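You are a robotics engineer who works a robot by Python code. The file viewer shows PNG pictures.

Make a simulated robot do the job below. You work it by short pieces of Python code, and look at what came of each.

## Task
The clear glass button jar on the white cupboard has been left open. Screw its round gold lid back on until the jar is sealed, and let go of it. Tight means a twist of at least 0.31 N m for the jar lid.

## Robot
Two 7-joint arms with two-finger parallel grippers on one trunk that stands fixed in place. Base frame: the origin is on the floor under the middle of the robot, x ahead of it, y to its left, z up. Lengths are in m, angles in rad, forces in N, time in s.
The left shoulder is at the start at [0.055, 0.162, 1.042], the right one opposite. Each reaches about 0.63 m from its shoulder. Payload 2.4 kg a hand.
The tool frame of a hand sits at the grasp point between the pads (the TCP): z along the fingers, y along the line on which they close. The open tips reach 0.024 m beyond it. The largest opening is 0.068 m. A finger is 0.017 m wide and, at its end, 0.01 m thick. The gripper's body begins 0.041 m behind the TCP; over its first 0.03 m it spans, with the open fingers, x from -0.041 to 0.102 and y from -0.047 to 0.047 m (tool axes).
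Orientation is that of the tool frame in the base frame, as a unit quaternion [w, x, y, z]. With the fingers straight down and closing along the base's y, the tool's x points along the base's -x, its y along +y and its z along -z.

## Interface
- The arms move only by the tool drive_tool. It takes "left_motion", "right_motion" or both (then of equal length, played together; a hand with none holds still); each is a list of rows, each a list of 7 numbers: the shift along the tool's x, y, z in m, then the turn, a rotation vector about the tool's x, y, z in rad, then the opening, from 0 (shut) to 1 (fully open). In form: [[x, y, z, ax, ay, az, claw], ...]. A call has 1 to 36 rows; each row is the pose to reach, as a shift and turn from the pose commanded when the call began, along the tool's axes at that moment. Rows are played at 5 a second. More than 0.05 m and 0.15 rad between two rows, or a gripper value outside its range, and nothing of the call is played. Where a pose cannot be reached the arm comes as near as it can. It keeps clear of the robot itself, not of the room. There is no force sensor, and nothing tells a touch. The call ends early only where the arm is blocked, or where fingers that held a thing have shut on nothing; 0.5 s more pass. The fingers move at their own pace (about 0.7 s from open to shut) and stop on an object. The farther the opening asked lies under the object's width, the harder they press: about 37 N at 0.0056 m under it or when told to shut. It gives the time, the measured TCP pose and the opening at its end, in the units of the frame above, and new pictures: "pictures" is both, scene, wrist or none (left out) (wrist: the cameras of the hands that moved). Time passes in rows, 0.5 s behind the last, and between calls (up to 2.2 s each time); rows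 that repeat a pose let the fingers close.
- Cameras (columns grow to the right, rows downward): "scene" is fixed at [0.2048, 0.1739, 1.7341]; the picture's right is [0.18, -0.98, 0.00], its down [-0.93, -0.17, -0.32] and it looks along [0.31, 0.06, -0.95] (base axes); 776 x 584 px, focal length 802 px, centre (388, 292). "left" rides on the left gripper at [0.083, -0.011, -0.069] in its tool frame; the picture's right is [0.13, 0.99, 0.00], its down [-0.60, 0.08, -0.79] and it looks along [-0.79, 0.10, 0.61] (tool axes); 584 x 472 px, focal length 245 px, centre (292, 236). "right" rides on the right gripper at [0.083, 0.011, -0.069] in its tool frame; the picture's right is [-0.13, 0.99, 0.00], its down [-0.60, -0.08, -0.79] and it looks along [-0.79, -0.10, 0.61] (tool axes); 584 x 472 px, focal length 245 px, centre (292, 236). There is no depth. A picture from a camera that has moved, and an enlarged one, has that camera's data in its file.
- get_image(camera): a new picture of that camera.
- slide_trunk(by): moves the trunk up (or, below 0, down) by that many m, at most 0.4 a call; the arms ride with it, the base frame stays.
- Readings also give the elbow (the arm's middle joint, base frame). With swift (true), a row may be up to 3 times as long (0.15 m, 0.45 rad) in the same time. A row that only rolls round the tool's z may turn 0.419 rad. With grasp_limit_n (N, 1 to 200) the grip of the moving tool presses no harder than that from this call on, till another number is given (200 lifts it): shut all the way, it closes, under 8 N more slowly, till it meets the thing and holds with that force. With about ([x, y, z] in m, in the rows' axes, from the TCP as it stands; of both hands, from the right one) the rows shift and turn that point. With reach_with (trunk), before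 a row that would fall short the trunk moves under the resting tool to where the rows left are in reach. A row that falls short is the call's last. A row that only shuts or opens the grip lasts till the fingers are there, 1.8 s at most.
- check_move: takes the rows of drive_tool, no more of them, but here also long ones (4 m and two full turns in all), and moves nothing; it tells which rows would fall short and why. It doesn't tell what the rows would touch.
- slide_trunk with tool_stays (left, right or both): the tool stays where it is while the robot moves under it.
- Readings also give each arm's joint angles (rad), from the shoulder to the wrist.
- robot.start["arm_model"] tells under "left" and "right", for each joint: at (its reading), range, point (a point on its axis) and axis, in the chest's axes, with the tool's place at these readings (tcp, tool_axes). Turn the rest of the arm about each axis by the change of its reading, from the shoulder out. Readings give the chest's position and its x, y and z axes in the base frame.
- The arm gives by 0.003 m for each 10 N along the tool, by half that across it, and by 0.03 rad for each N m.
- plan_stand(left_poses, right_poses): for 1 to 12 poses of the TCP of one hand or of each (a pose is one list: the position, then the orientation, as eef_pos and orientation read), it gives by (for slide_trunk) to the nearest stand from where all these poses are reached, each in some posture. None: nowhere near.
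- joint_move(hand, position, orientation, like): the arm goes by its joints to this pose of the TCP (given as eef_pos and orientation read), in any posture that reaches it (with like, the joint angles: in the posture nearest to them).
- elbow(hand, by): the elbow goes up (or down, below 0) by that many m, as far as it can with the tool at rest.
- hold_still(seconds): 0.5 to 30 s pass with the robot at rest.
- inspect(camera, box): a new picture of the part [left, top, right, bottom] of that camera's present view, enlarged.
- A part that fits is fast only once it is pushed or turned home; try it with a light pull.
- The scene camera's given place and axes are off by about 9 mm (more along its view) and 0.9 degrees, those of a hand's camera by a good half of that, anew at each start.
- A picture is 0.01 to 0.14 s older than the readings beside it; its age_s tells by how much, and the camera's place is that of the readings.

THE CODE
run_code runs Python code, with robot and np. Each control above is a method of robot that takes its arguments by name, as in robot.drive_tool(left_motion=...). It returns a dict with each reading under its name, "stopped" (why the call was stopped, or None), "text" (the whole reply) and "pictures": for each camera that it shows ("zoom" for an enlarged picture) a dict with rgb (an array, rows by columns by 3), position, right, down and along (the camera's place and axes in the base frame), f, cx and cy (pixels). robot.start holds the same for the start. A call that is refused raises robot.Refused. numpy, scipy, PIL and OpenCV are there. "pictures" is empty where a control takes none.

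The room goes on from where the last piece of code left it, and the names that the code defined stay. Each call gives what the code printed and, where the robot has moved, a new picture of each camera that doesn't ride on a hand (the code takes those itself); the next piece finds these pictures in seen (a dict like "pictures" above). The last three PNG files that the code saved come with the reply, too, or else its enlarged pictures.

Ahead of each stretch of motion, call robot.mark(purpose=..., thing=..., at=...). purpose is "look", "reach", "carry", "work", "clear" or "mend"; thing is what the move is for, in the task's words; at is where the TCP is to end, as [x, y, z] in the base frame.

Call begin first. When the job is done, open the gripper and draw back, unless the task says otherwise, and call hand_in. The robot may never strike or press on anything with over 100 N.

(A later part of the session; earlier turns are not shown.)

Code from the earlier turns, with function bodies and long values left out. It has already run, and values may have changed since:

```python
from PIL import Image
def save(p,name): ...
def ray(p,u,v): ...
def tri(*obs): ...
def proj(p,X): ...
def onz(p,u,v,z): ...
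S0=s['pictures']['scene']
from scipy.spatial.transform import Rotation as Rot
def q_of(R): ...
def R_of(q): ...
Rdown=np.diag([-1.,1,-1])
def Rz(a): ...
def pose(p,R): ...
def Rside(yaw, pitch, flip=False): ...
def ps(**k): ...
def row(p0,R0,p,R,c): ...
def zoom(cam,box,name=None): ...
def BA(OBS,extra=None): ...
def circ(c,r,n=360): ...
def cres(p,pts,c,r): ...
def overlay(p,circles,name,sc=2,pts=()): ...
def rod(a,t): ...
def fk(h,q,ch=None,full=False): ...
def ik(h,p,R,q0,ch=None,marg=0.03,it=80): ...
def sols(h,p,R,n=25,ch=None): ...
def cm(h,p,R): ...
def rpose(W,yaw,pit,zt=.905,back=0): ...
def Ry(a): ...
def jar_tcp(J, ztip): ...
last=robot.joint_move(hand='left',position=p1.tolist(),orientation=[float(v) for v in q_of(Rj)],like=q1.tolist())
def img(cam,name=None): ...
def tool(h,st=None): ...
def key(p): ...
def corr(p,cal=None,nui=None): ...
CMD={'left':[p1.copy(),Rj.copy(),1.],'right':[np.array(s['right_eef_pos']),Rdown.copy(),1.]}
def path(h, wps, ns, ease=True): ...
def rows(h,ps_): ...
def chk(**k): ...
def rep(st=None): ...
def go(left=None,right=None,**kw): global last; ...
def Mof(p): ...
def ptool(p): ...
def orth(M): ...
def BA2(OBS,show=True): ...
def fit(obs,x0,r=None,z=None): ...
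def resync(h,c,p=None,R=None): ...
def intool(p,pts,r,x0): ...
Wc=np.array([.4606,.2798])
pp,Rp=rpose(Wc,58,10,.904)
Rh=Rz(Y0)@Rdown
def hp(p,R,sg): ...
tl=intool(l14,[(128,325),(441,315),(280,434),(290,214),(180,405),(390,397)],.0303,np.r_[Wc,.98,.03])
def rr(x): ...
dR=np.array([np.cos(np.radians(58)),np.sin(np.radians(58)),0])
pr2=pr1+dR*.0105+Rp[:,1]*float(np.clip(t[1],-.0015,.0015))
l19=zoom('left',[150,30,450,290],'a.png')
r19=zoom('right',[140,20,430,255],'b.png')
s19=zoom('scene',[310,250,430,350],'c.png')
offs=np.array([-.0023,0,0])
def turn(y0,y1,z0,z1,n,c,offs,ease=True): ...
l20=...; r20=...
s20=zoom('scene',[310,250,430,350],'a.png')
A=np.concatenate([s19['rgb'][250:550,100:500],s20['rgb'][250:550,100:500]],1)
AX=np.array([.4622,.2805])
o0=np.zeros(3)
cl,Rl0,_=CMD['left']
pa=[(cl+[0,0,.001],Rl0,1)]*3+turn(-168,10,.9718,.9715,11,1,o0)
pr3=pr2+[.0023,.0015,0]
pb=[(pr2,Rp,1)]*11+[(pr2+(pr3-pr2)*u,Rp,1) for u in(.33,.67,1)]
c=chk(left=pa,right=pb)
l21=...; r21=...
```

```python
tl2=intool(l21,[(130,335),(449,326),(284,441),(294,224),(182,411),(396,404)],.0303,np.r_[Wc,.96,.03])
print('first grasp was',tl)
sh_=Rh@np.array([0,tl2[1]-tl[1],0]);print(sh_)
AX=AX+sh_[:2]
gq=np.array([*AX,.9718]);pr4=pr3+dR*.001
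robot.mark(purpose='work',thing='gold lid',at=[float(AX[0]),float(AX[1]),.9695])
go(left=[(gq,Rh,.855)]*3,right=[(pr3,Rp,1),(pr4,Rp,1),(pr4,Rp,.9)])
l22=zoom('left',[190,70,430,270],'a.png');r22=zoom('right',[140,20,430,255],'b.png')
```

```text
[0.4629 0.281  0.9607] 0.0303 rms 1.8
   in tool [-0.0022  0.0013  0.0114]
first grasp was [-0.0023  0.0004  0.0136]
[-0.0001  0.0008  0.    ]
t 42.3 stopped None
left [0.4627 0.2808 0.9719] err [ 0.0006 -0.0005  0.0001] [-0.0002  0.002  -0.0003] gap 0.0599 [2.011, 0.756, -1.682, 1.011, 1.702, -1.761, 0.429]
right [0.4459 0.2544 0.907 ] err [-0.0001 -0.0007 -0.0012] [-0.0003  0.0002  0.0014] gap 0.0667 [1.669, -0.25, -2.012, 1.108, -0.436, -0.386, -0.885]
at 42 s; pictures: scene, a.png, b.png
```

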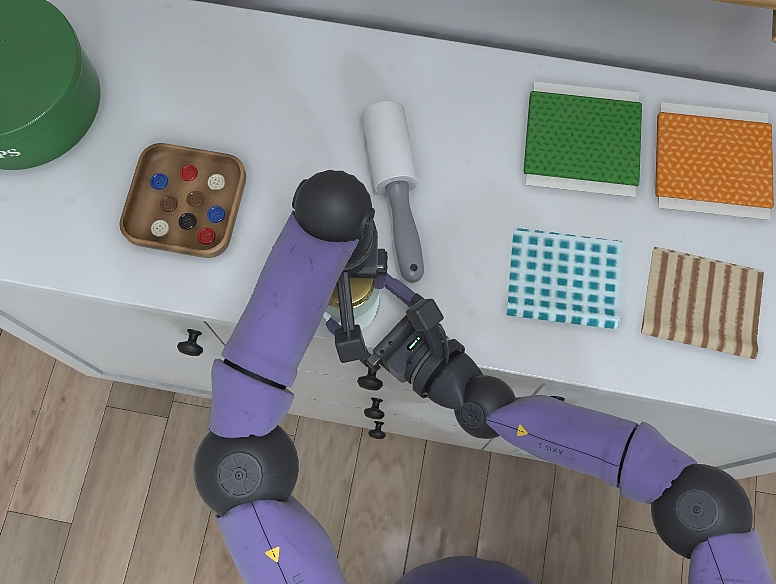

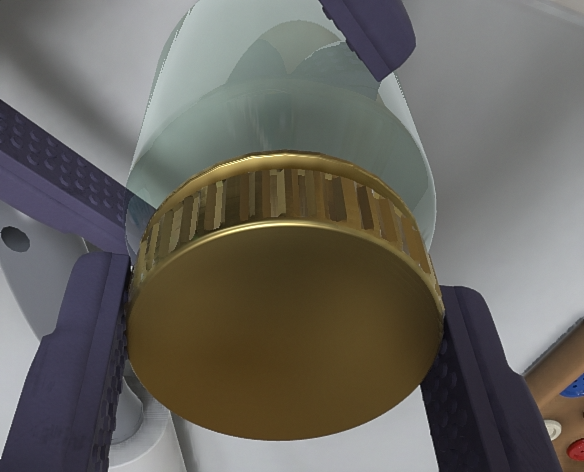

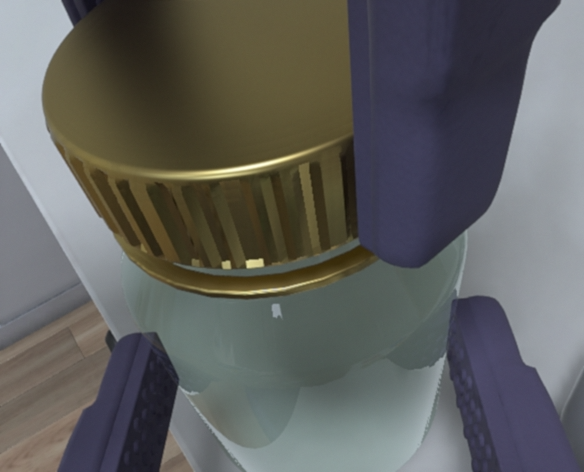

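```python
offs=np.array([-.0013,0,0]);AX=(gq+Rh@offs)[:2]
pa=turn(10,-110,.9712,.9698,11,.855,offs)
c=chk(left=pa);print(c)
if 'every' in c:
    go(left=pa)
    l23=zoom('left',[190,70,430,270],'a.png');r23=zoom('right',[140,20,430,255],'b.png')
```

```text
every row is in reach
t 45.1 stopped None
left [0.4644 0.2827 0.9705] err [ 0.0006 -0.0001  0.0007] [ 0.0046 -0.0066  0.0137] gap 0.0602 [1.962, 0.752, -1.597, 0.99, 1.637, -1.78, -1.665]
right [0.4452 0.2525 0.9069] err [-0.0008 -0.0026 -0.0013] [-0.0029 -0.0036 -0.0141] gap 0.0645 [1.677, -0.257, -2.03, 1.117, -0.407, -0.415, -0.895]
at 45 s; pictures: scene, a.png, b.png
```

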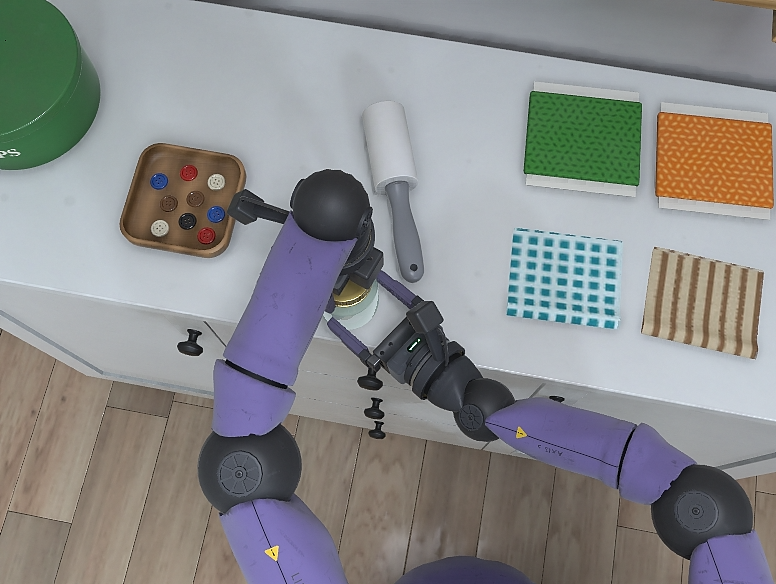

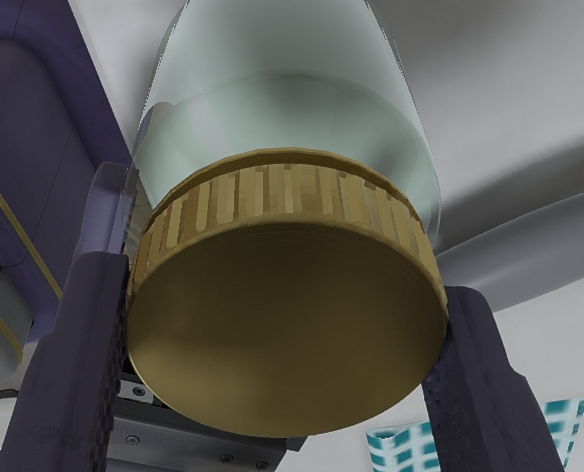

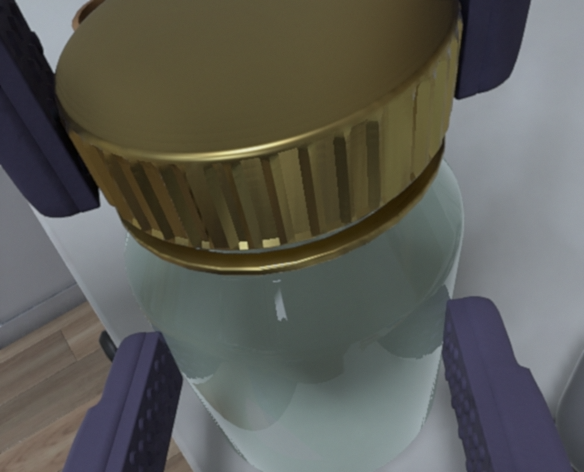

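```python
r24=zoom('right',[215,80,335,170],'a.png')
def prof(p,u=235,w=12):
    im=p['rgb'].astype(float);return im[:,u-w:u+w].mean(1)
ims=[r19,r20,r21,r22,r23]
A=np.concatenate([p['rgb'][130:320,170:330] for p in ims],1)
Image.fromarray(A.astype(np.uint8)).resize((1600,380),Image.LANCZOS).save('b.png')
for p in ims:
    a=prof(p);br=a.sum(1);top=130+np.argmax(br[130:200]);gold=a[:,0]-a[:,2]
    i=max(j for j in range(240,320) if gold[j]>8);print(top,i,i-top)
B=np.concatenate([l22['rgb'][140:300,110:470],l23['rgb'][140:300,110:470]],0)
Image.fromarray(B.astype(np.uint8)).resize((1080,960),Image.LANCZOS).save('c.png')
for p in (l22,l23): print(Rot.from_matrix(ptool(p)[1]@Rdown.T).as_euler('zyx',degrees=True))
for p in (r22,r23,r24): print(Rot.from_matrix(ptool(p)[1]@Rp.T).as_rotvec())
```

```text
148 293 145
152 281 129
161 292 131
169 298 129
151 275 124
[ 9.9724 -0.0023  0.0352]
[-109.2831   -0.3649    0.1088]
[-0.0023 -0.0025  0.0019]
[-0.0042 -0.0048 -0.0144]
[-0.0042 -0.0048 -0.0144]
at 45 s; pictures: a.png, b.png, c.png
```

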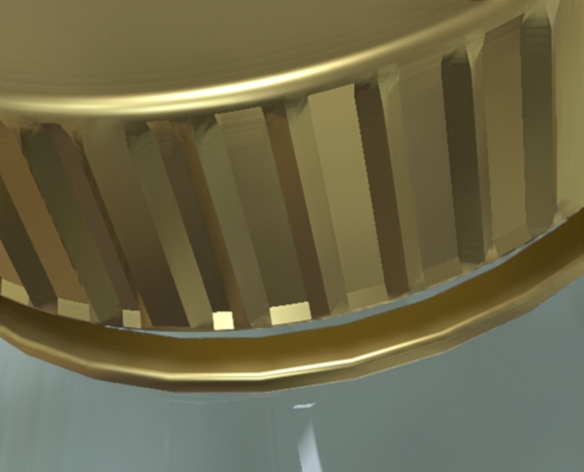

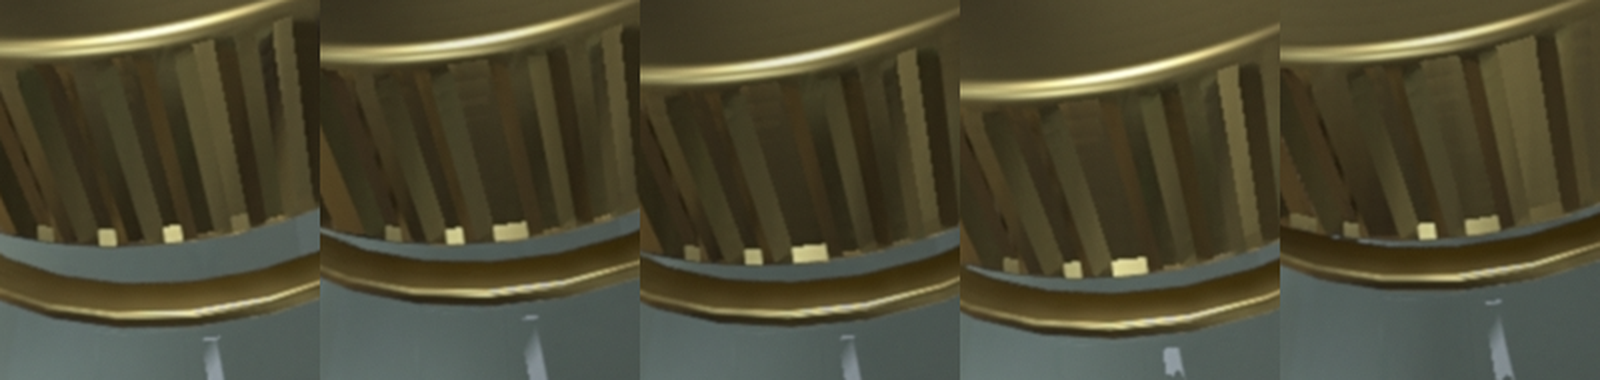

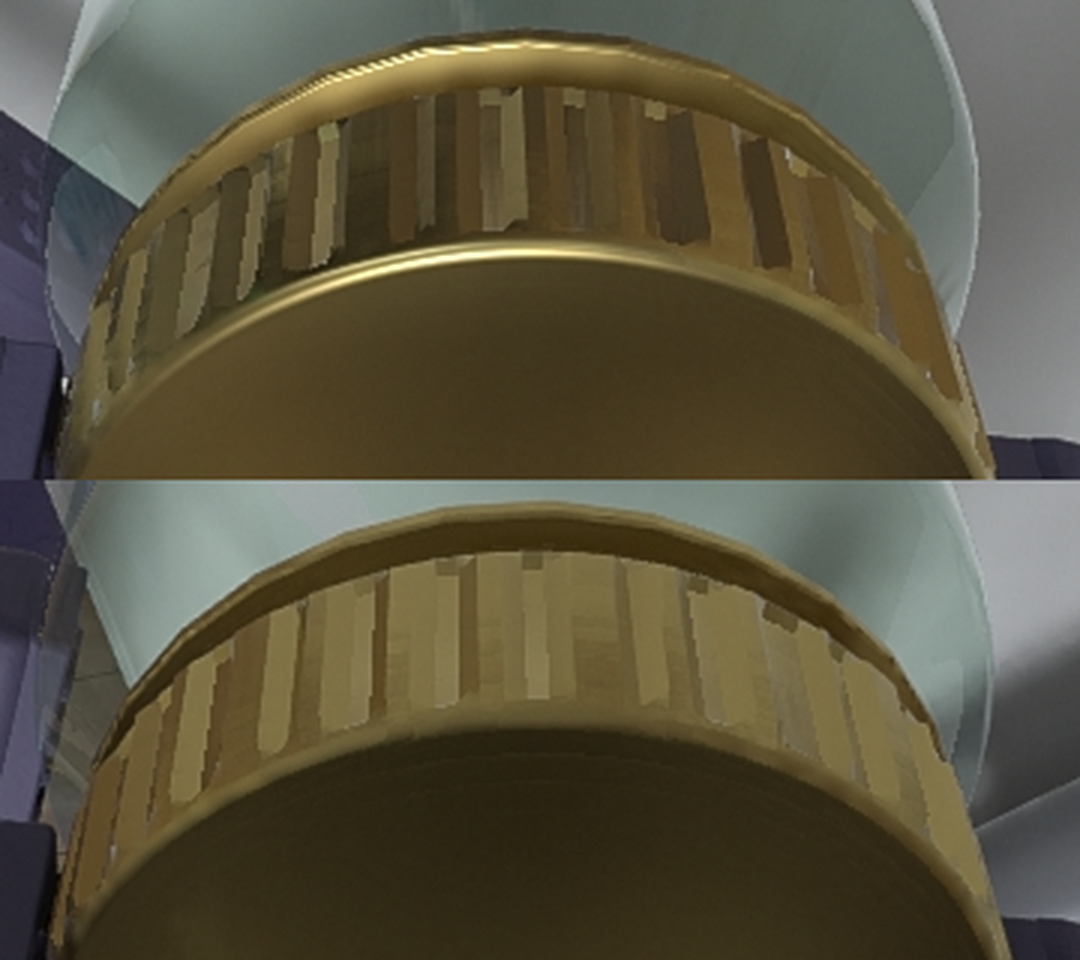

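```python
cl,Rl0,_=CMD['left'];pr5=pr4+dR*.0025
go(left=[(cl,Rl0,0)]*3+[(cl+[0,0,-.001],Rl0,0),(cl+[0,0,-.002],Rl0,0),(cl+[0,0,-.003],Rl0,0)],right=[(pr4,Rp,1)]*3+[((pr4+pr5)/2,Rp,1),(pr5,Rp,1),(pr5,Rp,.87)])
l25=zoom('left',[190,70,430,270]);r25=zoom('right',[215,80,335,170],'a.png')
b0=last
AX=(CMD['left'][0]+Rl0@offs)[:2];z=CMD['left'][0][2]
go(left=turn(-110,-115,z,z,4,0,offs,False))
l26=zoom('left',[190,70,430,270]);r26=zoom('right',[215,80,335,170],'b.png')
B=np.concatenate([l25['rgb'][140:300,110:470],l26['rgb'][140:300,110:470]],0)
Image.fromarray(B.astype(np.uint8)).resize((1080,960),Image.LANCZOS).save('c.png')
for p in (l25,l26): print(Rot.from_matrix(ptool(p)[1]@Rdown.T).as_euler('zyx',degrees=True))
```

```text
t 47.1 stopped None
left [0.462  0.2832 0.9705] err [-0.0018  0.0004  0.0037] [ 0.      0.     -0.0063] gap 0.0602 [1.96, 0.75, -1.595, 0.988, 1.637, -1.785, -1.682]
right [0.4471 0.2575 0.9063] err [-0.0002  0.0002 -0.0019] [0.0003 0.0022 0.0031] gap 0.067 [1.656, -0.262, -2.005, 1.075, -0.447, -0.365, -0.88]
t 48.2 stopped None
left [0.463  0.2817 0.9707] err [-0.0009 -0.001   0.0039] [0.     0.     0.0277] gap 0.0602 [1.981, 0.745, -1.646, 0.977, 1.672, -1.766, -1.744]
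right [0.4467 0.2572 0.9064] err [-0.0006 -0.0001 -0.0018] [-0.0026  0.0013 -0.0176] gap 0.0669 [1.669, -0.276, -2.028, 1.073, -0.405, -0.391, -0.888]
[-110.2493   -0.0308   -0.0311]
[-113.3123    0.0601   -0.1206]
at 48 s; pictures: scene, a.png, b.png, c.png
```

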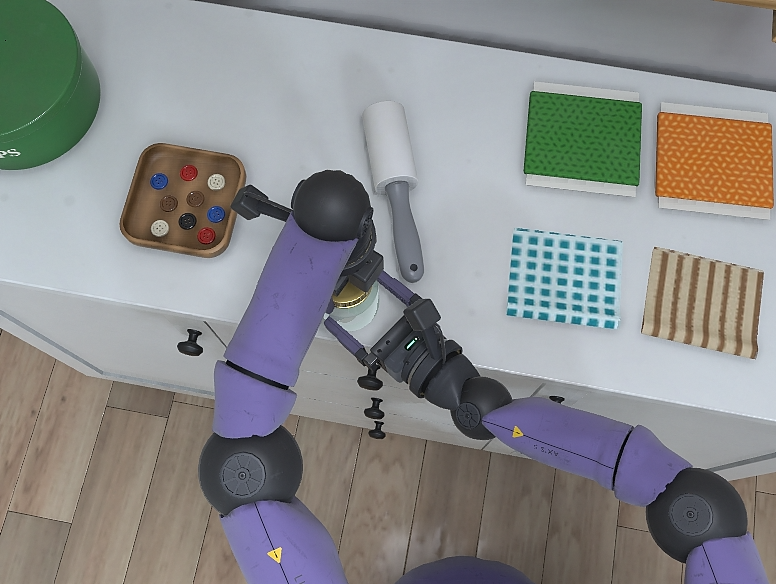

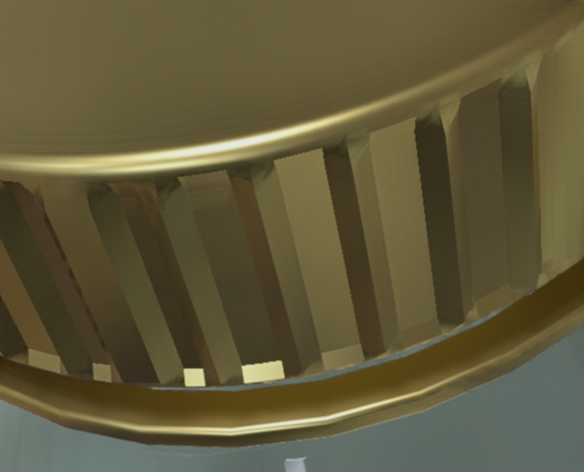

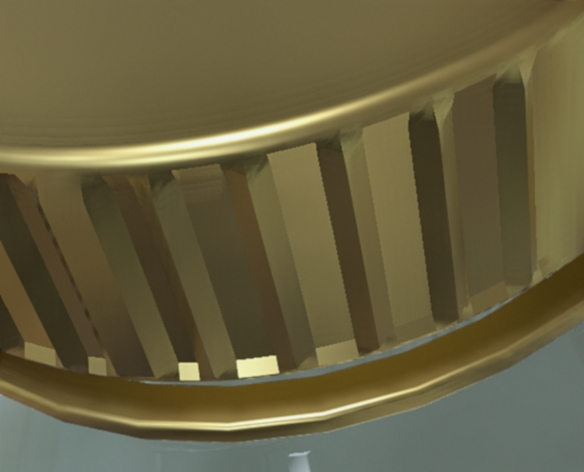

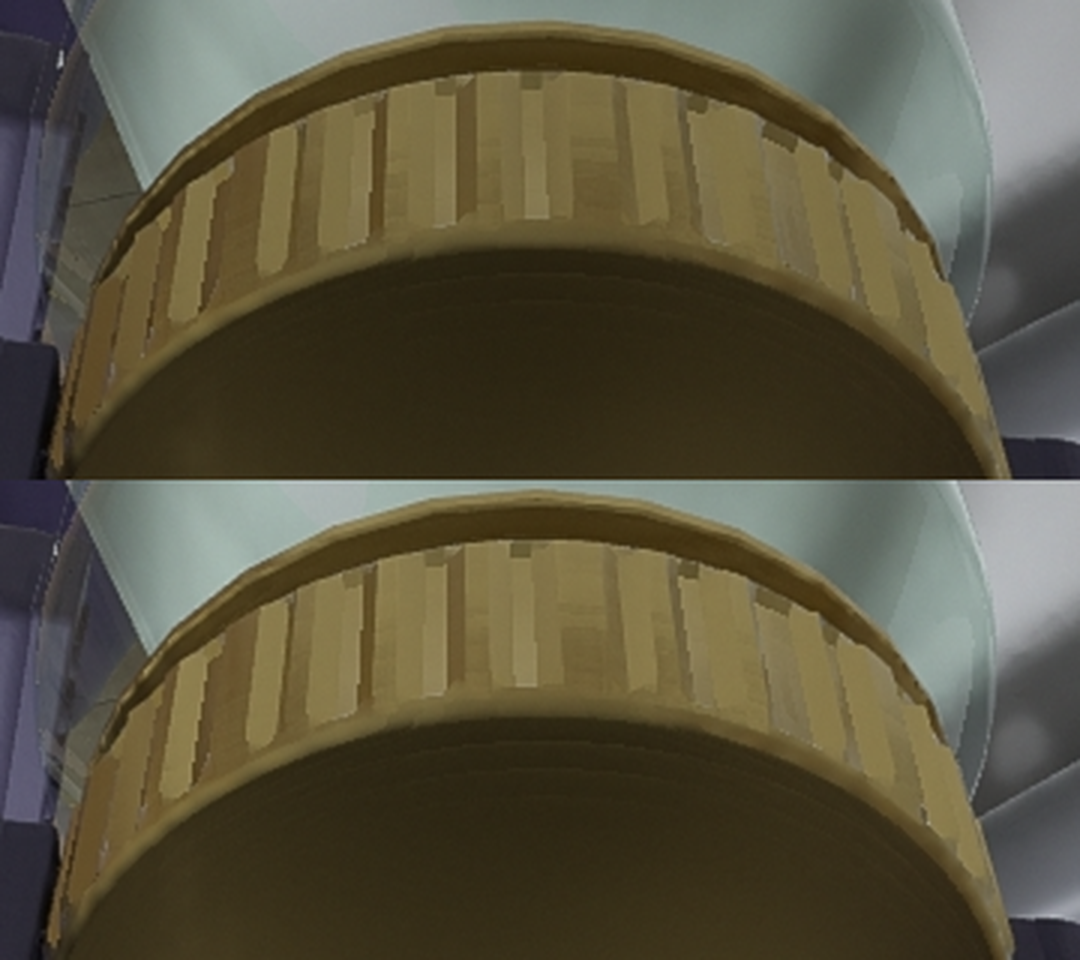

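```python
cl,Rl0,_=CMD['left']
Ra=Rz(np.radians(-113))@Rdown;Rb=Rz(np.radians(-101))@Rdown
st=np.array([.463,.282,.9705]);fin=np.array([.467,.349,.9700])
pa=[(st,Ra,0)]*3
keep=CMD['left'];CMD['left']=[st,Ra,0]
pa+=path('left',[(st+[0,0,.007],Ra,0),((st+fin)/2+[0,0,.009],Rz(np.radians(-107))@Rdown,0),(fin+[0,-.002,.006],Rb,0),(fin,Rb,0)],[3,3,3,2]);CMD['left']=keep
keep=CMD['right'];CMD['right']=[pr5,Rp,1]
pb=[(pr5,Rp,1)]*2+path('right',[(pr5-dR*.06,Rp,1),([.36,.115,.95],Rside(np.radians(52),np.radians(15)),1)],[5,7]);CMD['right']=keep
ql=np.array(last['left_joint angles']);x,_=fk('left',ql);dx=x-tool('left')[0]
for p,R,c in pa[6:]: ql,e=ik('left',p+dx,R,ql);print(ql.round(2),round(e,4))
c=chk(left=pa,right=pb);print(c,np.linalg.norm(fin[:2]-[.4818,.3738]))
if 'every' in c:
    robot.mark(purpose='carry',thing='button jar',at=fin.tolist())
    go(left=pa,right=pb)
    l27=zoom('left',[150,30,450,290],'a.png');r27=img('right','b.png')
```

```text
[ 2.    0.73 -1.65  0.94  1.67 -1.79 -1.74] 0.0
[ 2.    0.73 -1.65  0.86  1.66 -1.79 -1.77] 0.0
[ 2.    0.72 -1.66  0.77  1.65 -1.79 -1.82] 0.0
[ 1.99  0.69 -1.67  0.65  1.64 -1.79 -1.87] 0.0
[ 1.99  0.66 -1.68  0.53  1.63 -1.79 -1.92] 0.0
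[ 1.98  0.65 -1.68  0.5   1.62 -1.78 -1.92] 0.0
[ 1.98  0.66 -1.68  0.51  1.62 -1.78 -1.92] 0.0
[ 1.97  0.66 -1.68  0.52  1.63 -1.77 -1.91] 0.0
every row is in reach 0.028880443209895544
t 51.5 stopped None
left [0.468  0.3494 0.9702] err [0.001  0.0004 0.0002] [ 0.0031  0.0025 -0.0034] gap 0.0598 [1.969, 0.668, -1.644, 0.527, 1.593, -1.784, -1.911]
right [0.3586 0.1141 0.9494] err [-0.0014 -0.0009 -0.0006] [ 0.001   0.0007 -0.0008] gap 0.0682 [2.054, 0.257, -2.114, 2.215, -0.084, -0.918, -1.07]
at 52 s; pictures: scene, a.png, b.png
```

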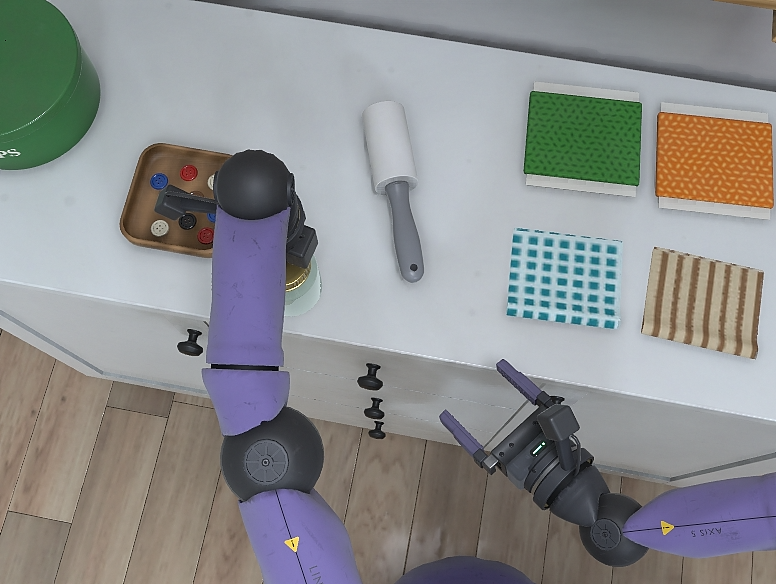

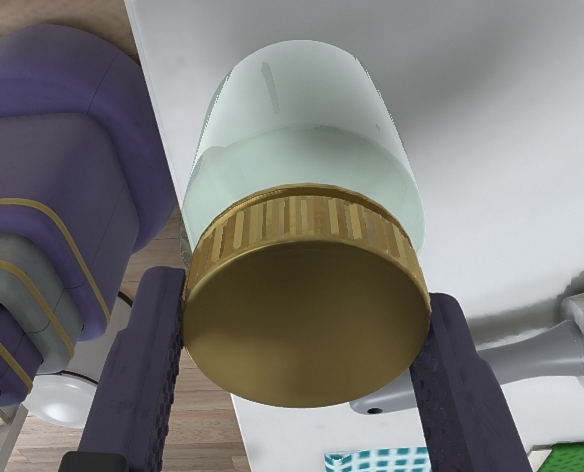

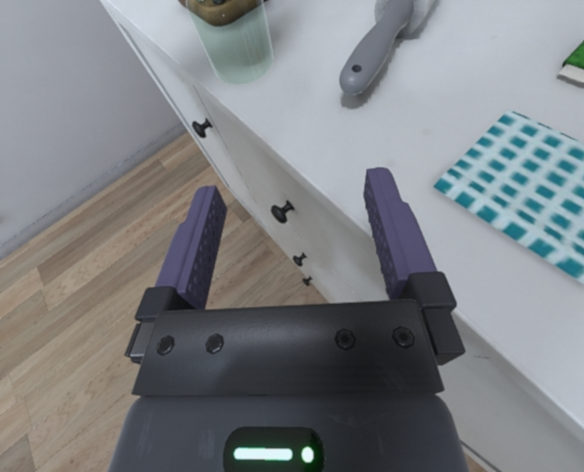

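```python
axl=np.array([np.sin(np.radians(24)),-np.cos(np.radians(24)),0])
def lean(a): return Rot.from_rotvec(axl*np.radians(a)).as_matrix()@Rb
print(lean(10)[:,2])
tip=fin+[0,0,-.02]
keep=CMD['left'];CMD['left']=[fin,Rb,1]
end=np.array([.33,.31,1.06])
pa=[(fin,Rb,1)]*2+path('left',[(tip+[0,0,.026]-.02*lean(5)[:,2],lean(5),1),([.44,.34,1.02],lean(10),1),(end,lean(10),1)],[4,3,5]);CMD['left']=keep
c=chk(left=pa);print(c)
if 'every' in c:
    robot.mark(purpose='clear',thing='gold lid',at=end.tolist())
    go(left=pa)
    sF=zoom('scene',[225,210,355,330],'a.png');lF=img('left','b.png')
    sE=img('scene');D=np.abs(sE['rgb'].astype(int)-S0['rgb'].astype(int)).sum(2)
    Image.fromarray(np.clip(D*2,0,255).astype(np.uint8)).save('c.png')
```

```text
[ 0.1586  0.0706 -0.9848]
every row is in reach
t 55.5 stopped None
left [0.3282 0.3099 1.0608] err [-0.0018 -0.0001  0.0008] [ 0.0021  0.0016 -0.0012] gap 0.0676 [2.41, 1.255, -1.625, 1.77, 1.766, -2.018, -1.234]
right [0.3582 0.1143 0.9496] err [-0.0018 -0.0007 -0.0004] [-0.0004 -0.     -0.0019] gap 0.0682 [2.054, 0.258, -2.114, 2.211, -0.084, -0.913, -1.07]
at 56 s; pictures: scene, a.png, b.png, c.png
```

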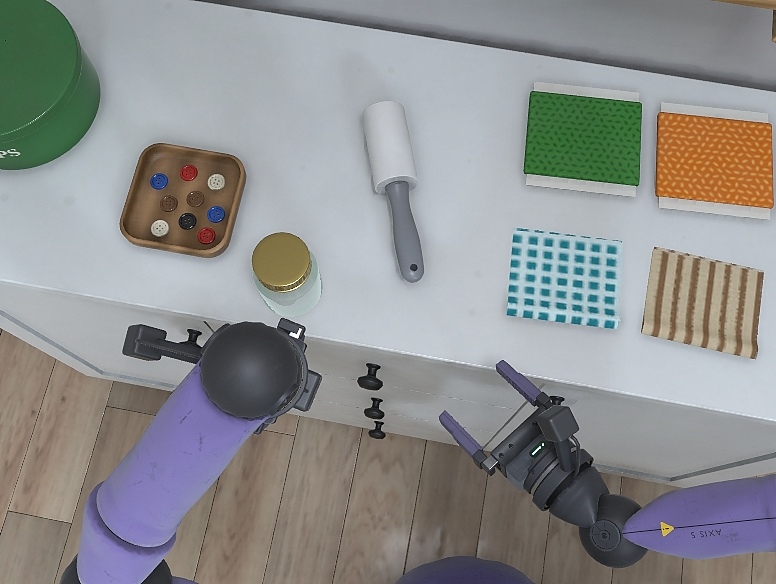

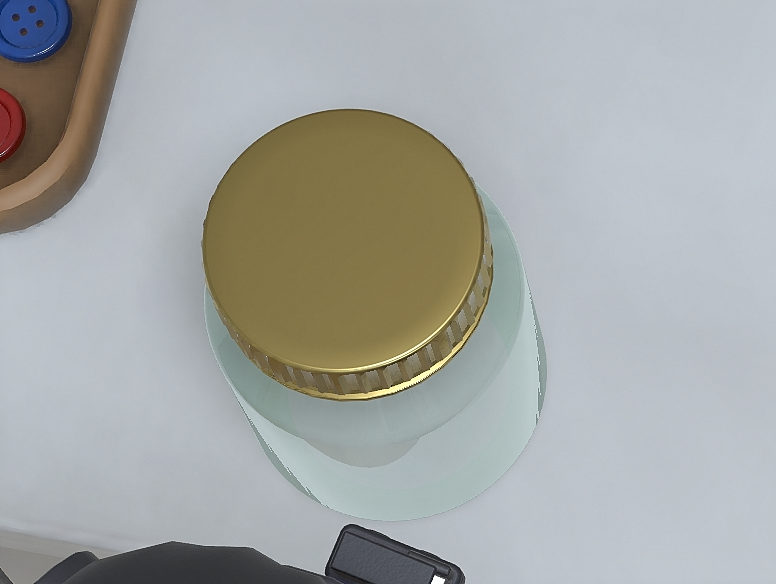

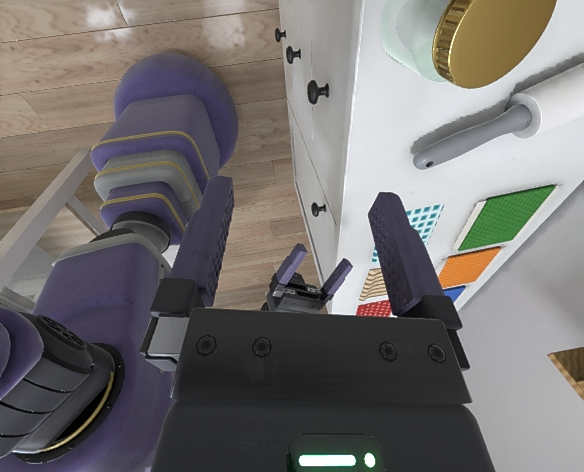

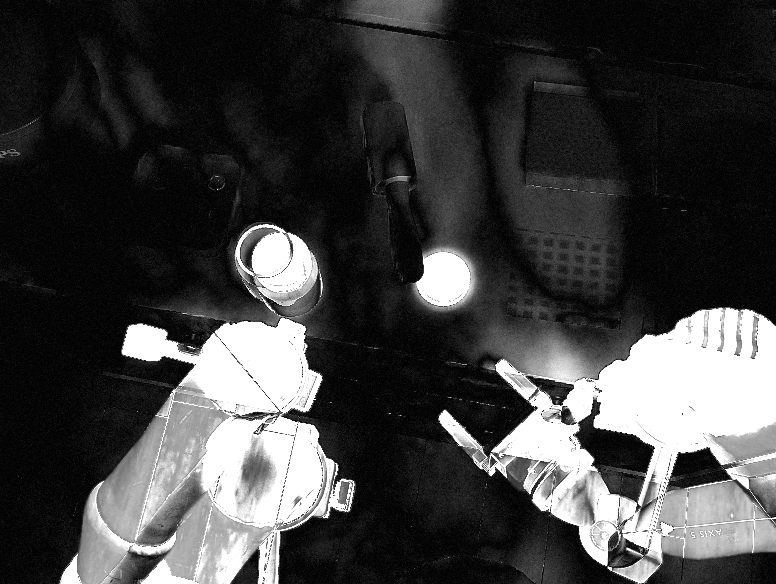

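Request:
hand_in()

```text
Handed in.
```

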